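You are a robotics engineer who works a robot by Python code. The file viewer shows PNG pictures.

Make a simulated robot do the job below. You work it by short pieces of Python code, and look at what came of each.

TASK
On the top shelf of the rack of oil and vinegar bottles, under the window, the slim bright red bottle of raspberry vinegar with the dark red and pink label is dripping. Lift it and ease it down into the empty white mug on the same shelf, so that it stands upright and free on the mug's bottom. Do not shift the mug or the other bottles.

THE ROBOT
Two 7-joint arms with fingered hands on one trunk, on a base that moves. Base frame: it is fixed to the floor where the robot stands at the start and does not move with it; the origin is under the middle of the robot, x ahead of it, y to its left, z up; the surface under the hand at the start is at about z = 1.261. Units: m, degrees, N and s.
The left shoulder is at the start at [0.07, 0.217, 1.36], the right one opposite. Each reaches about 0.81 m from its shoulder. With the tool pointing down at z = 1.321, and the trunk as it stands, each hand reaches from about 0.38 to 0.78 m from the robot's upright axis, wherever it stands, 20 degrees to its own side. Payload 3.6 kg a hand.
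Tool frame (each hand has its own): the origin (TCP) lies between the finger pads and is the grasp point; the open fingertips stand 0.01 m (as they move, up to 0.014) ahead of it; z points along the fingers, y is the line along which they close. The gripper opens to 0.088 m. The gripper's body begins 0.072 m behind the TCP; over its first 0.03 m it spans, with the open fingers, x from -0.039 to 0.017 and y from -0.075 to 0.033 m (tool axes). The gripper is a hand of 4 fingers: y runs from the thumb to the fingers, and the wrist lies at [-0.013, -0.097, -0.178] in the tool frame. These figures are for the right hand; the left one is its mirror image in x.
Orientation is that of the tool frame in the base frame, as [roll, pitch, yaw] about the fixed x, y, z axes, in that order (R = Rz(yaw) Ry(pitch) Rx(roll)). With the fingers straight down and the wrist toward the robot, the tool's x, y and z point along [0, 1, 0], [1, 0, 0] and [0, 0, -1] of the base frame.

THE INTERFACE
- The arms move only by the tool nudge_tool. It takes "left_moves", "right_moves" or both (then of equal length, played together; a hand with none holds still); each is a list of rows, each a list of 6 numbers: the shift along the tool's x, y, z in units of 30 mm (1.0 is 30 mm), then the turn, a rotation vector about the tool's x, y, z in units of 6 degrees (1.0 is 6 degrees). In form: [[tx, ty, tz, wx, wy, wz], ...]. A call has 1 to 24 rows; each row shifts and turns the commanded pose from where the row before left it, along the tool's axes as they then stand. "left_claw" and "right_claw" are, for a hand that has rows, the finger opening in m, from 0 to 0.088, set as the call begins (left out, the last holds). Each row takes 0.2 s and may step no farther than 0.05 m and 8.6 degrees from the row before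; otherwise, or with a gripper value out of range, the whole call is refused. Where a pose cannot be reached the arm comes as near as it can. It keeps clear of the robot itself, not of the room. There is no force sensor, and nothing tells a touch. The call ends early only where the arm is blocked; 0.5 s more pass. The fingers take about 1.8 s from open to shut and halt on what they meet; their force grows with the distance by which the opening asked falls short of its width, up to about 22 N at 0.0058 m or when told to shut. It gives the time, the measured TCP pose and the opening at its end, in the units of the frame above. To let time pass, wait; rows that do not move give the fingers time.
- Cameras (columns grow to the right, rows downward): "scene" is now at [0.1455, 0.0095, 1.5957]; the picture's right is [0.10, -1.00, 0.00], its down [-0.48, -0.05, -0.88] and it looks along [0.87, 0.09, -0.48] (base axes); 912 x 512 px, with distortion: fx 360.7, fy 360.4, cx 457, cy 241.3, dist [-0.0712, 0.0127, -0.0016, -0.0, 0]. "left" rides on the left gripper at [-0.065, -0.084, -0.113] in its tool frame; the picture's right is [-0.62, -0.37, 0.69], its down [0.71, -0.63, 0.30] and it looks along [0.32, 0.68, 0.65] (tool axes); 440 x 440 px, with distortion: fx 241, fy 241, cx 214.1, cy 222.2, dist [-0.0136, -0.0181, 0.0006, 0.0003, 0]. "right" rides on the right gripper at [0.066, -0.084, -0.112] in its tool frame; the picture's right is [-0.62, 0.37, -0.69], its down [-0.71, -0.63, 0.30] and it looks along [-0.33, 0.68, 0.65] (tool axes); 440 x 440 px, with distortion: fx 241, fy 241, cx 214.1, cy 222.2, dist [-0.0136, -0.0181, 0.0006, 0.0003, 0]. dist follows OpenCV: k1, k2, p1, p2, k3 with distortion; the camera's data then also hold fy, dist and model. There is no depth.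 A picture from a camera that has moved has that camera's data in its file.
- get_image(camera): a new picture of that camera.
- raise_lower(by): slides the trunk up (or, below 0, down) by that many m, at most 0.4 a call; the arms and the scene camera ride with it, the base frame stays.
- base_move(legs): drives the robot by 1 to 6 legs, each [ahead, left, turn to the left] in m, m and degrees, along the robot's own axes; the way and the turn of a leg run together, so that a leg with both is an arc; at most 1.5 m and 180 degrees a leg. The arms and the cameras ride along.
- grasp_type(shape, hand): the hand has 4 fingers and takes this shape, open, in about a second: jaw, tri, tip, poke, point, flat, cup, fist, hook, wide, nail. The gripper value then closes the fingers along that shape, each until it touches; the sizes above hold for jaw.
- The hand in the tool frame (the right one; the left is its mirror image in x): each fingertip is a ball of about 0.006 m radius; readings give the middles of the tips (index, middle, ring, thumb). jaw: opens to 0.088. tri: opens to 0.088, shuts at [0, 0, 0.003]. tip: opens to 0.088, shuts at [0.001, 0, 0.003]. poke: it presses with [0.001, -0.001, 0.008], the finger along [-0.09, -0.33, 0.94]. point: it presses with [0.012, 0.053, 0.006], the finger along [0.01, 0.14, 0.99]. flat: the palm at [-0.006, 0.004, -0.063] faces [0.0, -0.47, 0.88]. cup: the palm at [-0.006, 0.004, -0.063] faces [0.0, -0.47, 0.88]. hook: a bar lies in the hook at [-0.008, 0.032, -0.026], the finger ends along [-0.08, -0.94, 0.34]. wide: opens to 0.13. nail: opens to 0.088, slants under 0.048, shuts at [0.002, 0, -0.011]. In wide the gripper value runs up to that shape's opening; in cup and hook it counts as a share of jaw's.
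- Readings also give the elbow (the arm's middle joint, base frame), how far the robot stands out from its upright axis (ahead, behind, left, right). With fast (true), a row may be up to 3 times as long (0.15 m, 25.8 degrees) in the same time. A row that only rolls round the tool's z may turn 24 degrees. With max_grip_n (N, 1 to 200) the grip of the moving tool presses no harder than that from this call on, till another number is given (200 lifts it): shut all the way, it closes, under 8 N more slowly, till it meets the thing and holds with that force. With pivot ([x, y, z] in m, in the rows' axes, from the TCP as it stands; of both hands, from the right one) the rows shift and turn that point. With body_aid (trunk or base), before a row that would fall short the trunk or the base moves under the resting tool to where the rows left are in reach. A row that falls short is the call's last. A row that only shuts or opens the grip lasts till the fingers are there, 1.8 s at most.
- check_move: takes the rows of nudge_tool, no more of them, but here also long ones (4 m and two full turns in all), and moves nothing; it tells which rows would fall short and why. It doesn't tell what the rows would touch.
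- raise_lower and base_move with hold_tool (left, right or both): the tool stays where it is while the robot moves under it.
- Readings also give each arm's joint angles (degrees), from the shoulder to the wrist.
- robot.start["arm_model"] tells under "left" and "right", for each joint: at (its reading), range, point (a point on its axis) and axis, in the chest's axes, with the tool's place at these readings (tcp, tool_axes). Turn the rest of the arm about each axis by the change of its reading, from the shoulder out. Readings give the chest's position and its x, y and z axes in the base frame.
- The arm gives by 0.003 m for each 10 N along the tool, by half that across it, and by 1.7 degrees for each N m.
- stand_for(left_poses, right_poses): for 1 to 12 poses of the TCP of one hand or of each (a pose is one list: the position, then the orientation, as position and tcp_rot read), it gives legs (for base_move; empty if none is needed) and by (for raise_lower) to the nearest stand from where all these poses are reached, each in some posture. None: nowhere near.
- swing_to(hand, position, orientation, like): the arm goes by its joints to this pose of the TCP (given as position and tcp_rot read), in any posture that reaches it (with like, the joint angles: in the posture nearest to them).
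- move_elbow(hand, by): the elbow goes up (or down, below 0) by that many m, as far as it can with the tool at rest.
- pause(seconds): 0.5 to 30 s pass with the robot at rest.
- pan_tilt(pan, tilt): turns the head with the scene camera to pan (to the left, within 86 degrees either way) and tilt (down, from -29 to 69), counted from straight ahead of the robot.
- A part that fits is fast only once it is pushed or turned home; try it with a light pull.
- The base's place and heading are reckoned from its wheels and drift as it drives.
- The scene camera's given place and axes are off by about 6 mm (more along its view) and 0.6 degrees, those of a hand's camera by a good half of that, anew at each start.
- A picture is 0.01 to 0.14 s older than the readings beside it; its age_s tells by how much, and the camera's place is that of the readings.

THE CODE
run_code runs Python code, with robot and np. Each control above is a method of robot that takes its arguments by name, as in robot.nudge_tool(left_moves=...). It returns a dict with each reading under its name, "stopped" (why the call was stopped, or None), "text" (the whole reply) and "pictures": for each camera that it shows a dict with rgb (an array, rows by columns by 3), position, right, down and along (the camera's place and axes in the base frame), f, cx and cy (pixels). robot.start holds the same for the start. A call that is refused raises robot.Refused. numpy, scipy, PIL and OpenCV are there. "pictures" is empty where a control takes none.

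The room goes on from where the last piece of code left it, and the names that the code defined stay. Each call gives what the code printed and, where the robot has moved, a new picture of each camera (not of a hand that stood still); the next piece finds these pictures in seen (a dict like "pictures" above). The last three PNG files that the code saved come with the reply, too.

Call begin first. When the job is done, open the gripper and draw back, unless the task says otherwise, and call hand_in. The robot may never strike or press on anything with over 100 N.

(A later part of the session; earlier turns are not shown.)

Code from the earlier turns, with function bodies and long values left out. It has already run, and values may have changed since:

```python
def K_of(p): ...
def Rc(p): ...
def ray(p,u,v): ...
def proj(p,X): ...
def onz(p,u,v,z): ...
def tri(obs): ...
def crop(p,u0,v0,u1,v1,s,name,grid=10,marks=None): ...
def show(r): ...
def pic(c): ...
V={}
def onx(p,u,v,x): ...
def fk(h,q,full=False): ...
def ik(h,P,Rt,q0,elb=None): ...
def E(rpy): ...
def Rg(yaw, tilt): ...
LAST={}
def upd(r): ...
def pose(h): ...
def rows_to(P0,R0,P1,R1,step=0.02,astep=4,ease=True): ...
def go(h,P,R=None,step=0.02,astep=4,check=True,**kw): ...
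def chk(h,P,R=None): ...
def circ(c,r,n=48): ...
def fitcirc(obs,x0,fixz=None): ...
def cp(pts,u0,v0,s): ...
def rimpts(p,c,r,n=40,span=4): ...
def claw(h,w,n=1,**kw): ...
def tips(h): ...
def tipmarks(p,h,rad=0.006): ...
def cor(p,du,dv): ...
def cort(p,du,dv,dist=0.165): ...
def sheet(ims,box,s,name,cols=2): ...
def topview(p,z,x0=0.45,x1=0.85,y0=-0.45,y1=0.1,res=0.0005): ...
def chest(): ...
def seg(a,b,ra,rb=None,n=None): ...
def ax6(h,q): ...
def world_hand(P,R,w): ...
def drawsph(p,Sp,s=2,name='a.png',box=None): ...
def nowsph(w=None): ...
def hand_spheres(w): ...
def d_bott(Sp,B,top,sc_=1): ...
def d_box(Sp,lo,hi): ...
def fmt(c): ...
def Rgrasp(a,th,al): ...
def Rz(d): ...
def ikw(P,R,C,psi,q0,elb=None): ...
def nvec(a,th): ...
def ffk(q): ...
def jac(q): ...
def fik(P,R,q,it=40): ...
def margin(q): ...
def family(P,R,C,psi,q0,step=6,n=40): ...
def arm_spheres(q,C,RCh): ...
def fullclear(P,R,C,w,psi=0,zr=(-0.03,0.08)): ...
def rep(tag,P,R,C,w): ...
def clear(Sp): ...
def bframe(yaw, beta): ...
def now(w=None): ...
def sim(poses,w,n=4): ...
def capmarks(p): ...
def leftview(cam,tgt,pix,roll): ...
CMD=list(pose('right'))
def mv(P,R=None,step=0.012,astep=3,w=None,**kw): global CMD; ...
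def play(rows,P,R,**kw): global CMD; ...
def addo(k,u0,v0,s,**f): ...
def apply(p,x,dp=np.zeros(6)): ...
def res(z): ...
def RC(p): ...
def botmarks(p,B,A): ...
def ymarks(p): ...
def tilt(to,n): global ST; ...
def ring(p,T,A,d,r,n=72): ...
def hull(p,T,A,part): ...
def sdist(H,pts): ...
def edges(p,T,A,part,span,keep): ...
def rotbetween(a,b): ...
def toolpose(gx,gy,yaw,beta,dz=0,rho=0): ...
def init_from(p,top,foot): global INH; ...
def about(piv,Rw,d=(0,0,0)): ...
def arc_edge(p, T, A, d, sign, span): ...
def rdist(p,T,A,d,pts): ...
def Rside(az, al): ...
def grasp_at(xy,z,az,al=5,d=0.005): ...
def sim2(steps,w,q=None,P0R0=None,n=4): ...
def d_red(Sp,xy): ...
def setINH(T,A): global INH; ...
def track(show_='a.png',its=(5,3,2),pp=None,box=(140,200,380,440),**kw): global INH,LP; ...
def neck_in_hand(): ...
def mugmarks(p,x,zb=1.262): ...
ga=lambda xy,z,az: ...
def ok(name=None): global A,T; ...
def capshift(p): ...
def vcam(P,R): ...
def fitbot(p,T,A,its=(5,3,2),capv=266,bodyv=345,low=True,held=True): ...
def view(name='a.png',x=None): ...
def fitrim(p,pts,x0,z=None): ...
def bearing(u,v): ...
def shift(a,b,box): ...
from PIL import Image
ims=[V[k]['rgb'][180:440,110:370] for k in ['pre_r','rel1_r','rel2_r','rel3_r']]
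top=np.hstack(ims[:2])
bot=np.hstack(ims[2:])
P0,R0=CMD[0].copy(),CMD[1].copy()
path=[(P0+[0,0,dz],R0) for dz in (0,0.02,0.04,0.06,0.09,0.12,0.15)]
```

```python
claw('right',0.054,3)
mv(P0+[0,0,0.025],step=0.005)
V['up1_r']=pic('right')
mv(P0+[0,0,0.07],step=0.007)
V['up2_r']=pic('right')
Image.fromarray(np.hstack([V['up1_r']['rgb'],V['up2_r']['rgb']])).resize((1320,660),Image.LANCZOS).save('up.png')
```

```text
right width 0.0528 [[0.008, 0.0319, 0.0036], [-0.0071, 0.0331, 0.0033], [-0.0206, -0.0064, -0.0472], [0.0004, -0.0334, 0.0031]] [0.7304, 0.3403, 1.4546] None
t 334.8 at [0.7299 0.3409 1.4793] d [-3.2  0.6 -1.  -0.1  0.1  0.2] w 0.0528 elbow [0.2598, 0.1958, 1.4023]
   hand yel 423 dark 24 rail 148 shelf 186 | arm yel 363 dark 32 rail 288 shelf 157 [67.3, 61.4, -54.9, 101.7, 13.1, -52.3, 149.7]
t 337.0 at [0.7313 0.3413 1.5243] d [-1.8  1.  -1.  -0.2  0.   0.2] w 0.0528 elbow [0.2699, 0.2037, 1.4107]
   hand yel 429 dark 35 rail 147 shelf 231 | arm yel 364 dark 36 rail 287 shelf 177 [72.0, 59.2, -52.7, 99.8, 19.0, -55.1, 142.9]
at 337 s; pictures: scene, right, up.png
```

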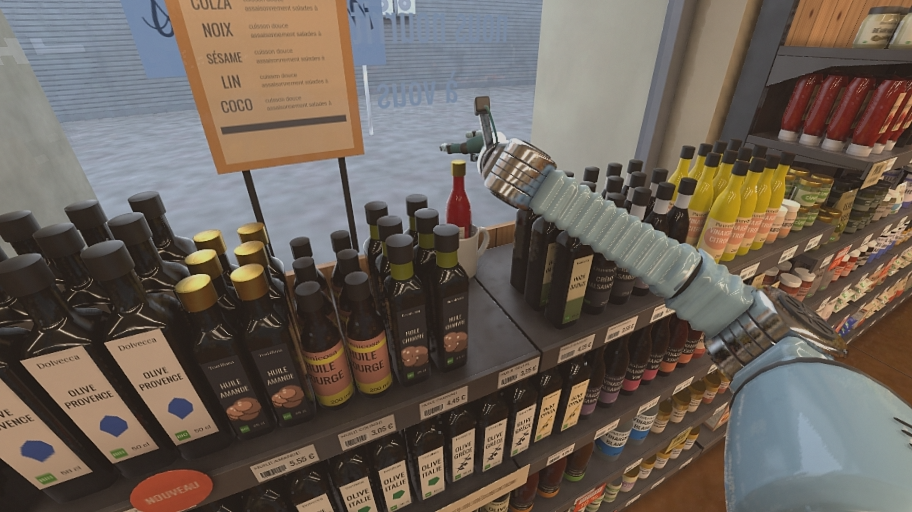

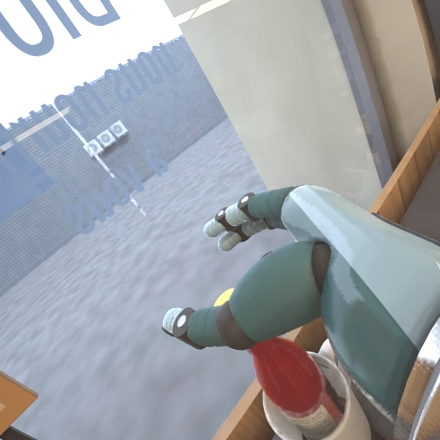

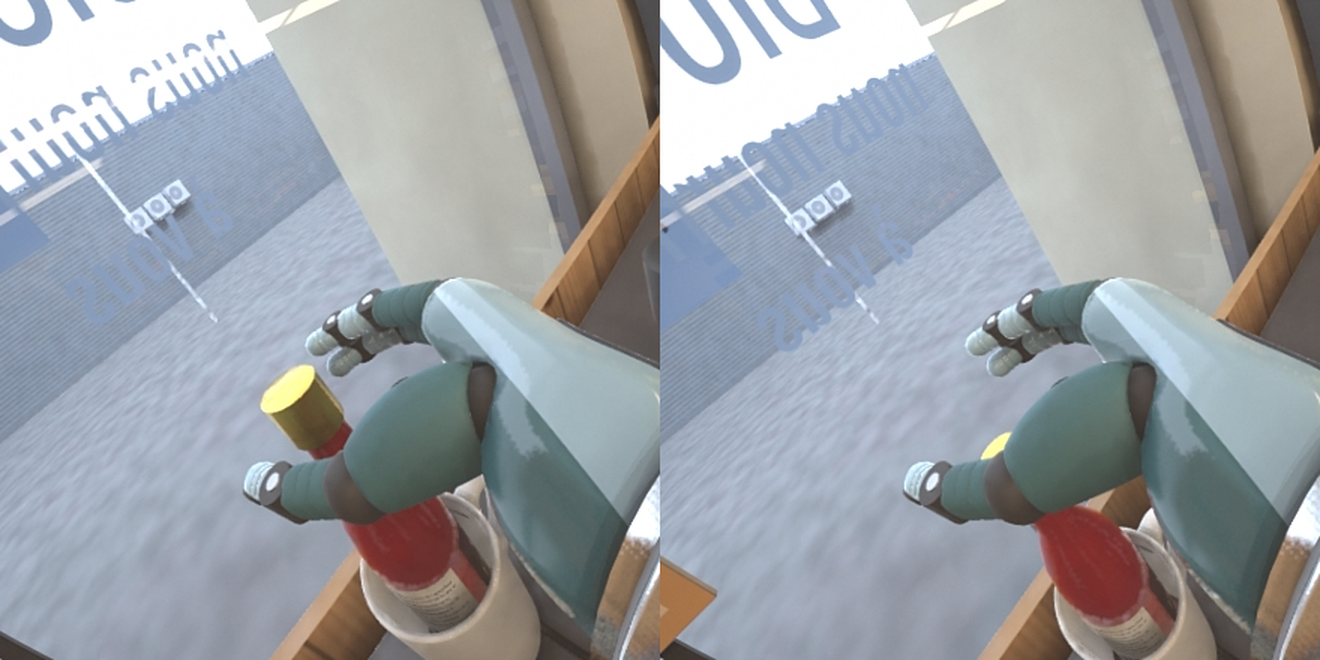

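```python
mv(P0+[0,0,0.16],step=0.012)
P1=CMD[0].copy()
path=[(P1,R0),(P1+[-0.04,0,0.02],R0),(P1+[-0.08,0,0.04],R0),(P1+[-0.12,0,0.05],R0),(P1+[-0.16,0,0.05],R0),(P1+[-0.20,0,0.05],R0)]
sim(path,0.088)
```

```text
t 339.4 at [0.7297 0.3416 1.6132] d [-3.4  1.3 -2.1 -0.2  0.   0.2] w 0.0528 elbow [0.2936, 0.2187, 1.4415]
   hand yel 443 dark 110 rail 148 shelf 320 | arm yel 369 dark 68 rail 286 shelf 197 [82.9, 53.4, -50.0, 92.5, 27.7, -60.7, 130.8]
[0.733 0.34  1.615] e0 hand yel 442 dark 111 rail 141 shelf 320 | arm yel 369 dark 67 rail 284 shelf 195 [ 83.  53. -50.  92.  27. -61. 131.] elb [0.297 0.221 1.444]
[0.693 0.34  1.635] e0 hand yel 443 dark 116 rail 149 shelf 327 | arm yel 368 dark 74 rail 293 shelf 200 [ 84.  58. -48. 100.  31. -66. 131.] elb [0.279 0.206 1.449]
[0.653 0.34  1.655] e0 hand yel 449 dark 133 rail 183 shelf 347 | arm yel 368 dark 105 rail 331 shelf 217 [ 85.  62. -45. 106.  35. -71. 131.] elb [0.262 0.194 1.456]
[0.613 0.34  1.665] e0 hand yel 454 dark 150 rail 219 shelf 364 | arm yel 370 dark 136 rail 369 shelf 234 [ 86.  67. -43. 113.  40. -75. 131.] elb [0.24  0.182 1.46 ]
[0.573 0.34  1.665] e0 hand yel 457 dark 159 rail 256 shelf 372 | arm yel 376 dark 167 rail 407 shelf 253 [ 85.  73. -40. 120.  44. -77. 134.] elb [0.211 0.169 1.462]
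[0.533 0.34  1.665] e0 hand yel 457 dark 160 rail 293 shelf 373 | arm yel 387 dark 198 rail 446 shelf 278 [ 85.  80. -37. 127.  50. -78. 136.] elb [0.178 0.159 1.465]
at 339 s; pictures: scene, right
```

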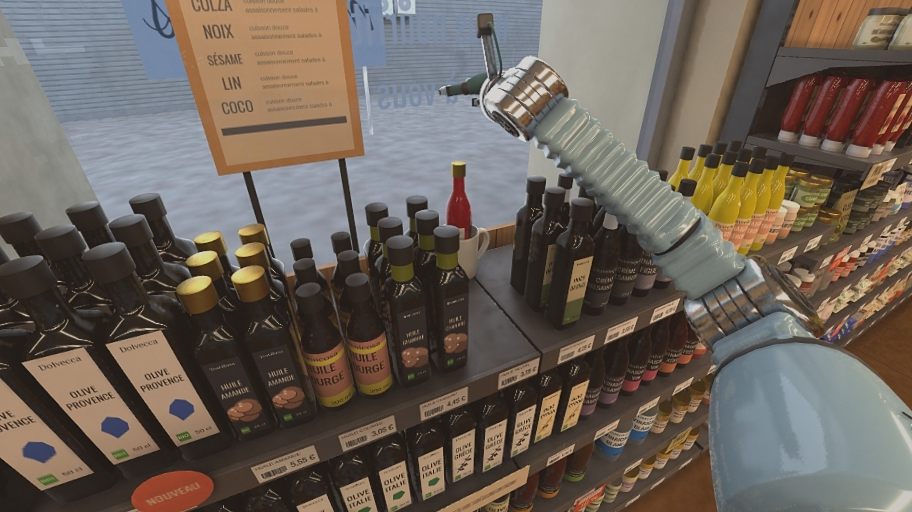

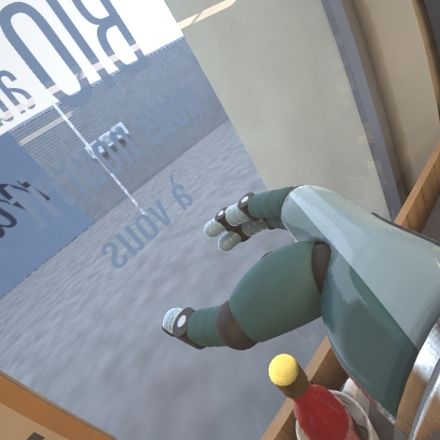

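```python
claw('right',0.088,3)
mv(P1+[-0.08,0,0.04],step=0.015)
V['bk1_r']=pic('right')
mv(P1+[-0.18,0,0.05],step=0.015)
V['bk2_r']=pic('right'); V['bk2_s']=pic('scene')
a=V['s13']['rgb'][140:340,360:600]; b=V['bk2_s']['rgb'][140:340,360:600]
Image.fromarray(np.hstack([a,b])).resize((1680,700),Image.LANCZOS).save('cmp.png')
print(V['s13']['position'],V['bk2_s']['position'],V['s13']['along'],V['bk2_s']['along'])
print(list(V.keys()))
```

```text
right width 0.0843 [[0.0067, 0.0494, 0.0016], [-0.0065, 0.0501, 0.0031], [-0.0206, -0.0064, -0.0472], [-0.0004, -0.0499, 0.0005]] [0.7296, 0.3413, 1.613] None
t 343.1 at [0.648  0.3398 1.6534] d [-5.1 -0.5 -1.9 -0.2  0.   0.2] w 0.0843 elbow [0.2579, 0.1898, 1.4564]
   hand yel 452 dark 146 rail 215 shelf 360 | arm yel 370 dark 132 rail 365 shelf 233 [87.6, 63.0, -47.4, 106.3, 36.9, -70.5, 130.8]
t 345.4 at [0.5497 0.3397 1.6631] d [-3.4 -0.6 -2.2 -0.2  0.   0.2] w 0.0843 elbow [0.1925, 0.1637, 1.4636]
   hand yel 456 dark 158 rail 306 shelf 371 | arm yel 394 dark 209 rail 459 shelf 288 [87.2, 77.2, -40.1, 123.3, 48.0, -76.9, 134.3]
[0.1804 0.6045 1.6765] [0.1788 0.606  1.6774] [ 0.7822 -0.3706 -0.5007] [ 0.7828 -0.3711 -0.4996]
['down', 'dl', 'dr', 'upl', 'upr', 'hi', 'hiL', 'hiR', 's1', 'r1', 'l1', 'l2', 'r2', 's2', 'l3', 'r3', 'l4', 'r4', 'jaw25', 'tri25', 'r5', 's5', 'r6', 's6', 'r7', 's7', 'r8', 's8', 's9', 's10', 'r10', 'r11', 'l5', 'l6', 'down2', 'dl2', 's11', 'm1', 'm2', 'm3', 'g1', 'g2', 'g3', 'g4', 'g5', 'g6', 'g7', 'g8', 's12', 'g9', 'g10', 'u1', 'ref', 's13', 'pre_r', 'pre_s', 'rel1_r', 'rel2_r', 'rel3_r', 'rel3_s', 'up1_r', 'up2_r', 'bk1_r', 'bk2_r', 'bk2_s']
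at 345 s; pictures: scene, right, cmp.png
```

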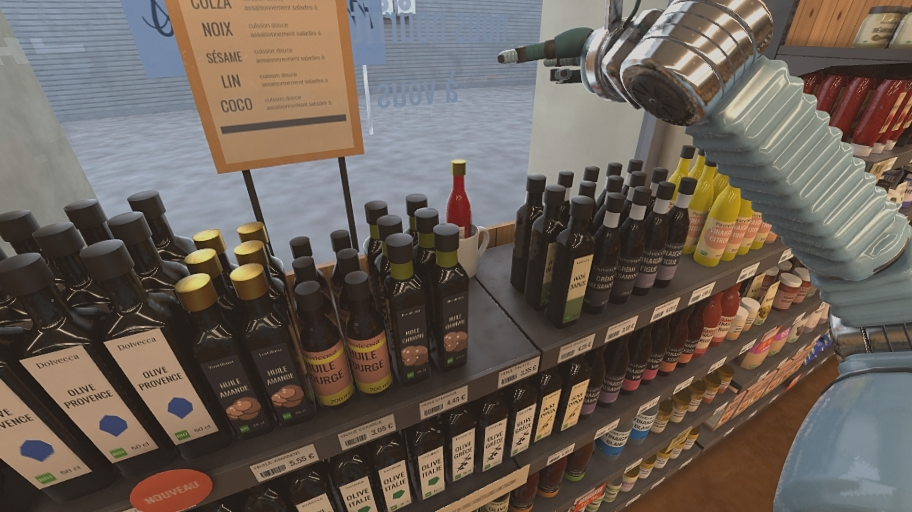

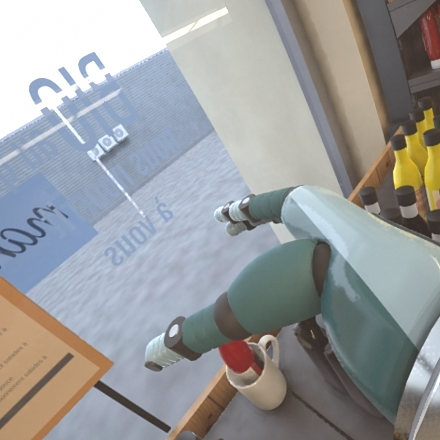

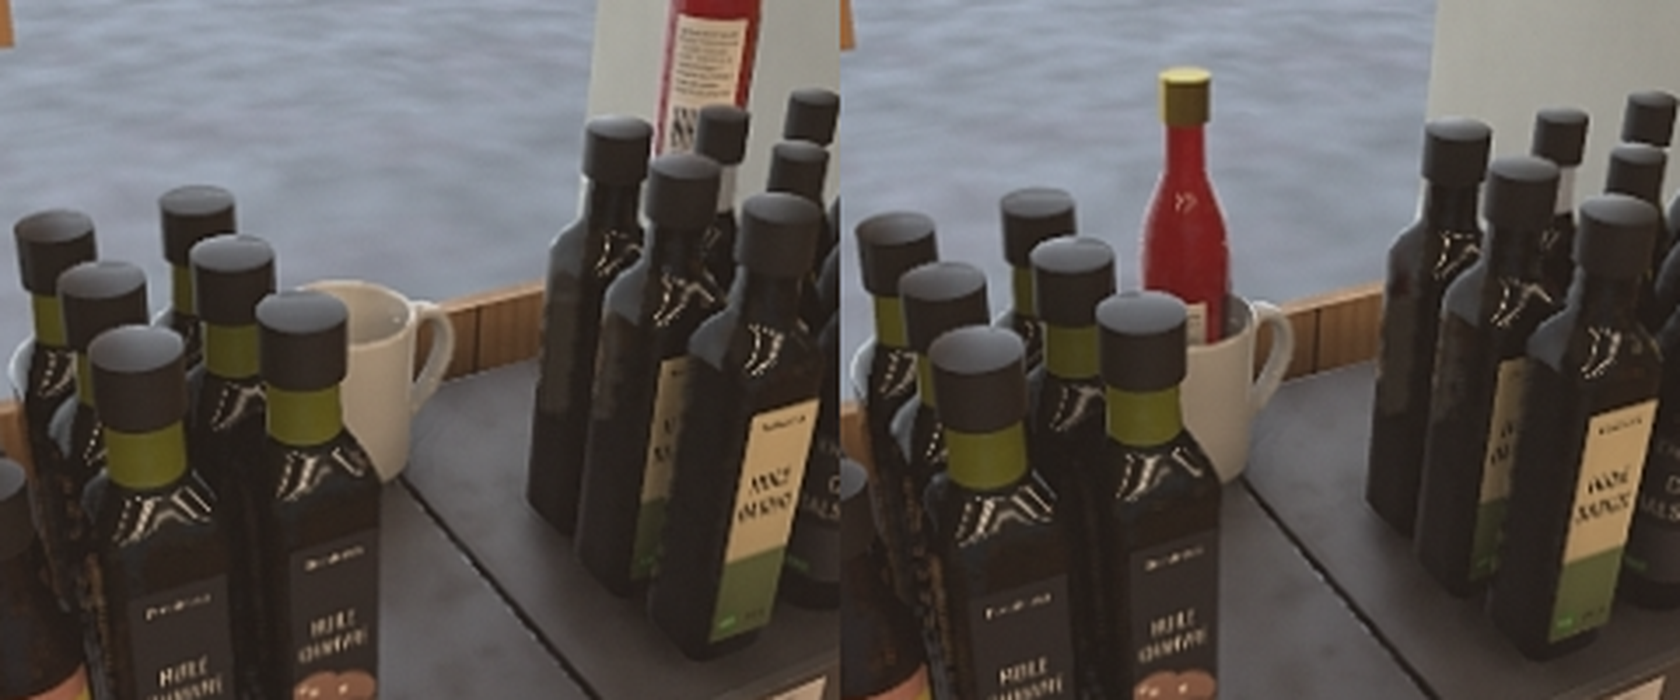

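```python
import cv2
def capcentre(p):
    im=p['rgb'].astype(int)
    m=((im[...,0]>200)&(im[...,1]>180)&(im[...,2]<170)&(im[...,0]-im[...,2]>60)).astype(np.uint8)
    return m
outs=[]
for k in ['rel3_r','up1_r','bk1_r']:
    p=RC(V[k]); im=cv2.resize(V[k]['rgb'],None,fx=4,fy=4,interpolation=cv2.INTER_CUBIC).copy()
    c=np.array([0.7305,0.342])
    pts_all=[]
    for (r,z,col) in [(0.038,1.358,(0,255,0)),(0.024,1.358,(0,255,255)),(0.0135,1.493,(0,0,255))]:
        a=np.linspace(0,2*np.pi,40)
        for t in a:
            uv=np.ravel(proj(p,np.array([c[0]+r*np.cos(t),c[1]+r*np.sin(t),z])))
            pts_all.append(uv[:2])
            cv2.circle(im,(int((uv[0]+.5)*4),int((uv[1]+.5)*4)),2,col,-1)
    pa=np.array(pts_all); cu,cv_=(pa.min(0)+pa.max(0))/2*4
    u0=int(np.clip(cu-400,0,1760-800)); v0=int(np.clip(cv_-450,0,1760-900))
    outs.append(im[v0:v0+900,u0:u0+800])
Image.fromarray(np.hstack(outs)).resize((1800,675),Image.LANCZOS).save('ver.png')
upd(robot.pan_tilt(pan=-45,tilt=28))
V['fin_R']=pic('scene')
crop(V['fin_R'],250,100,700,360,3,'finR.png')
```

```text
at 347 s; pictures: scene, ver.png, finR.png
```

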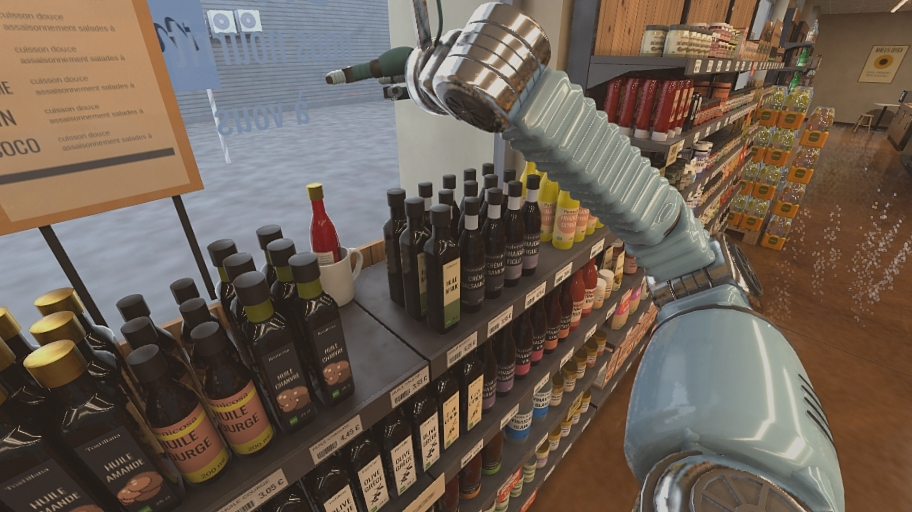

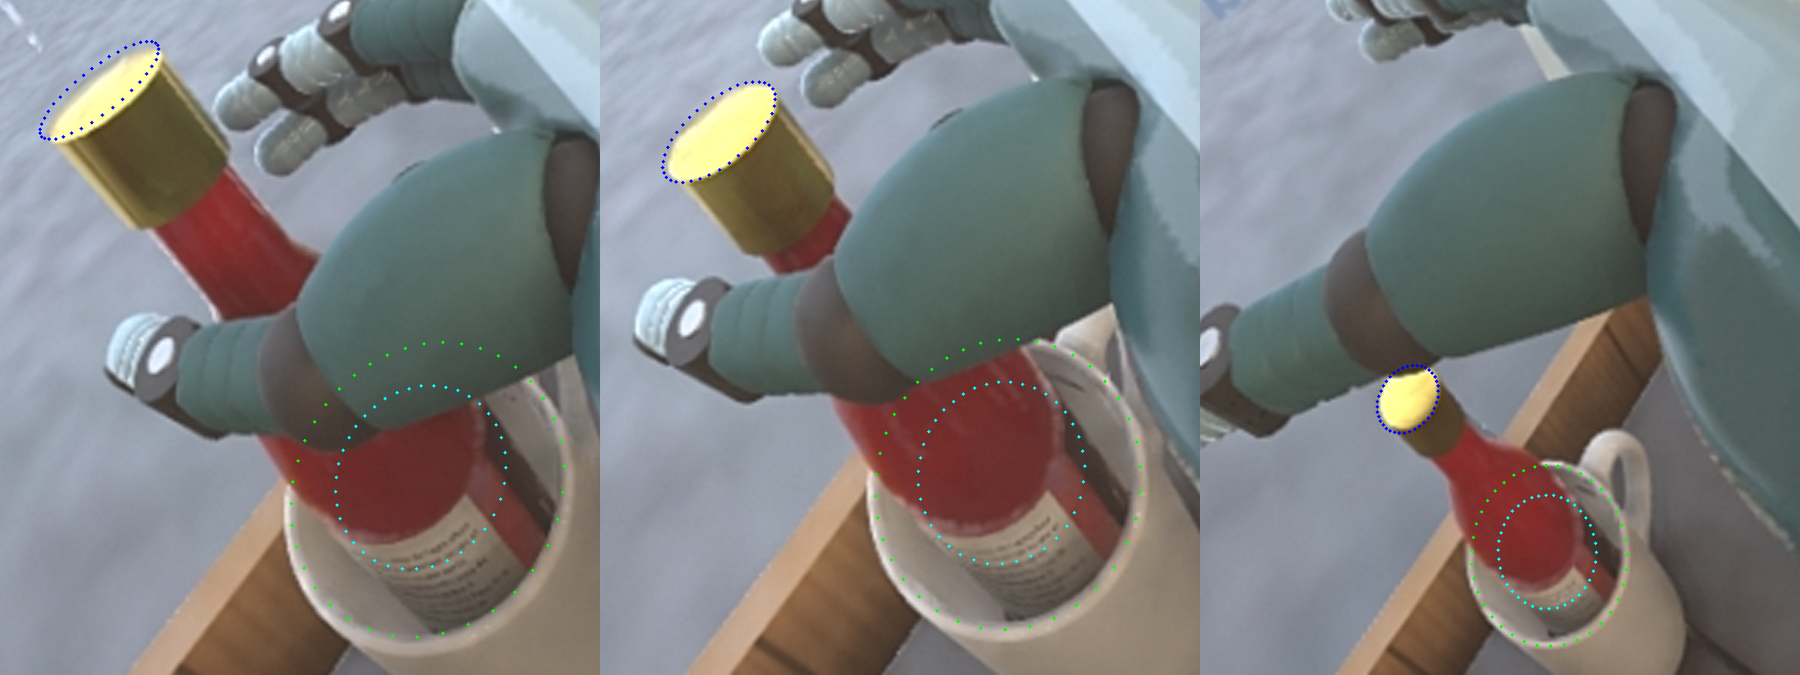

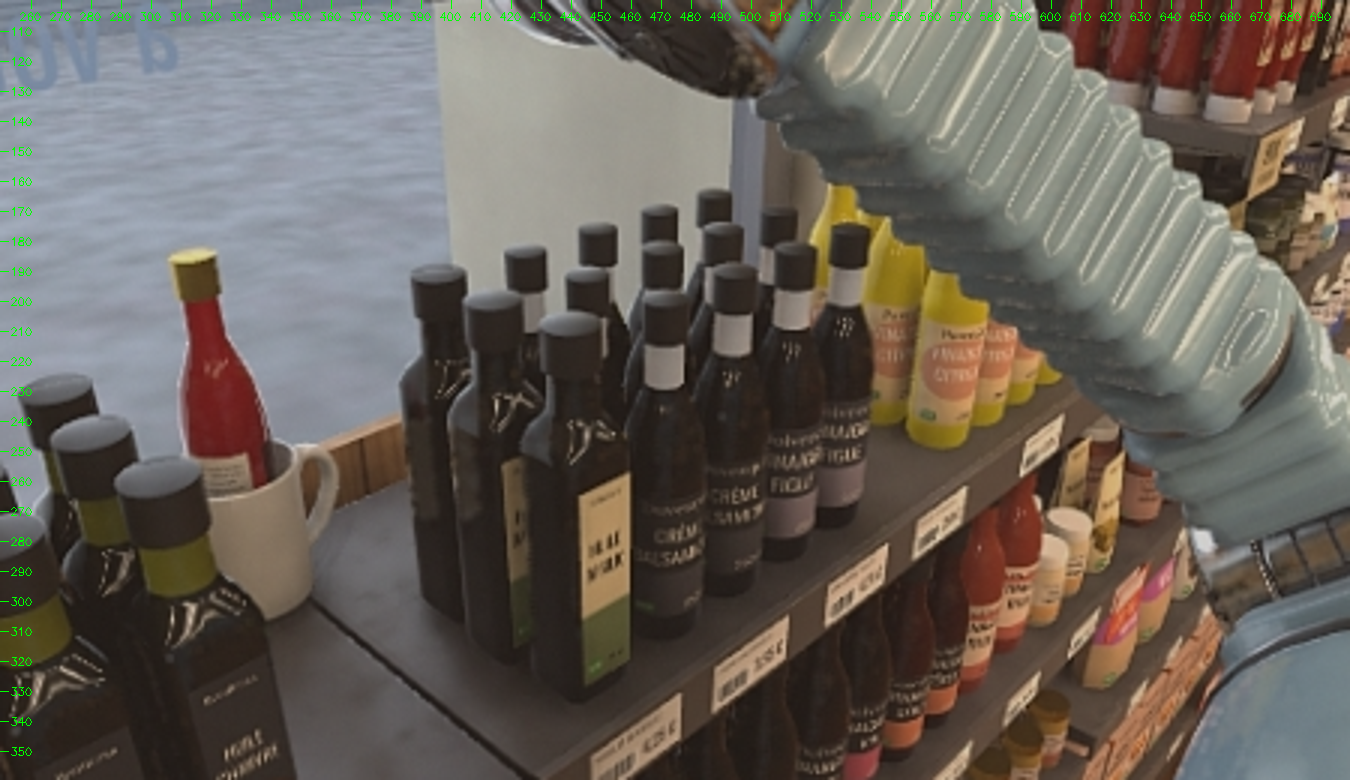

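Request:
hand_in()

```text
Handed in.
```

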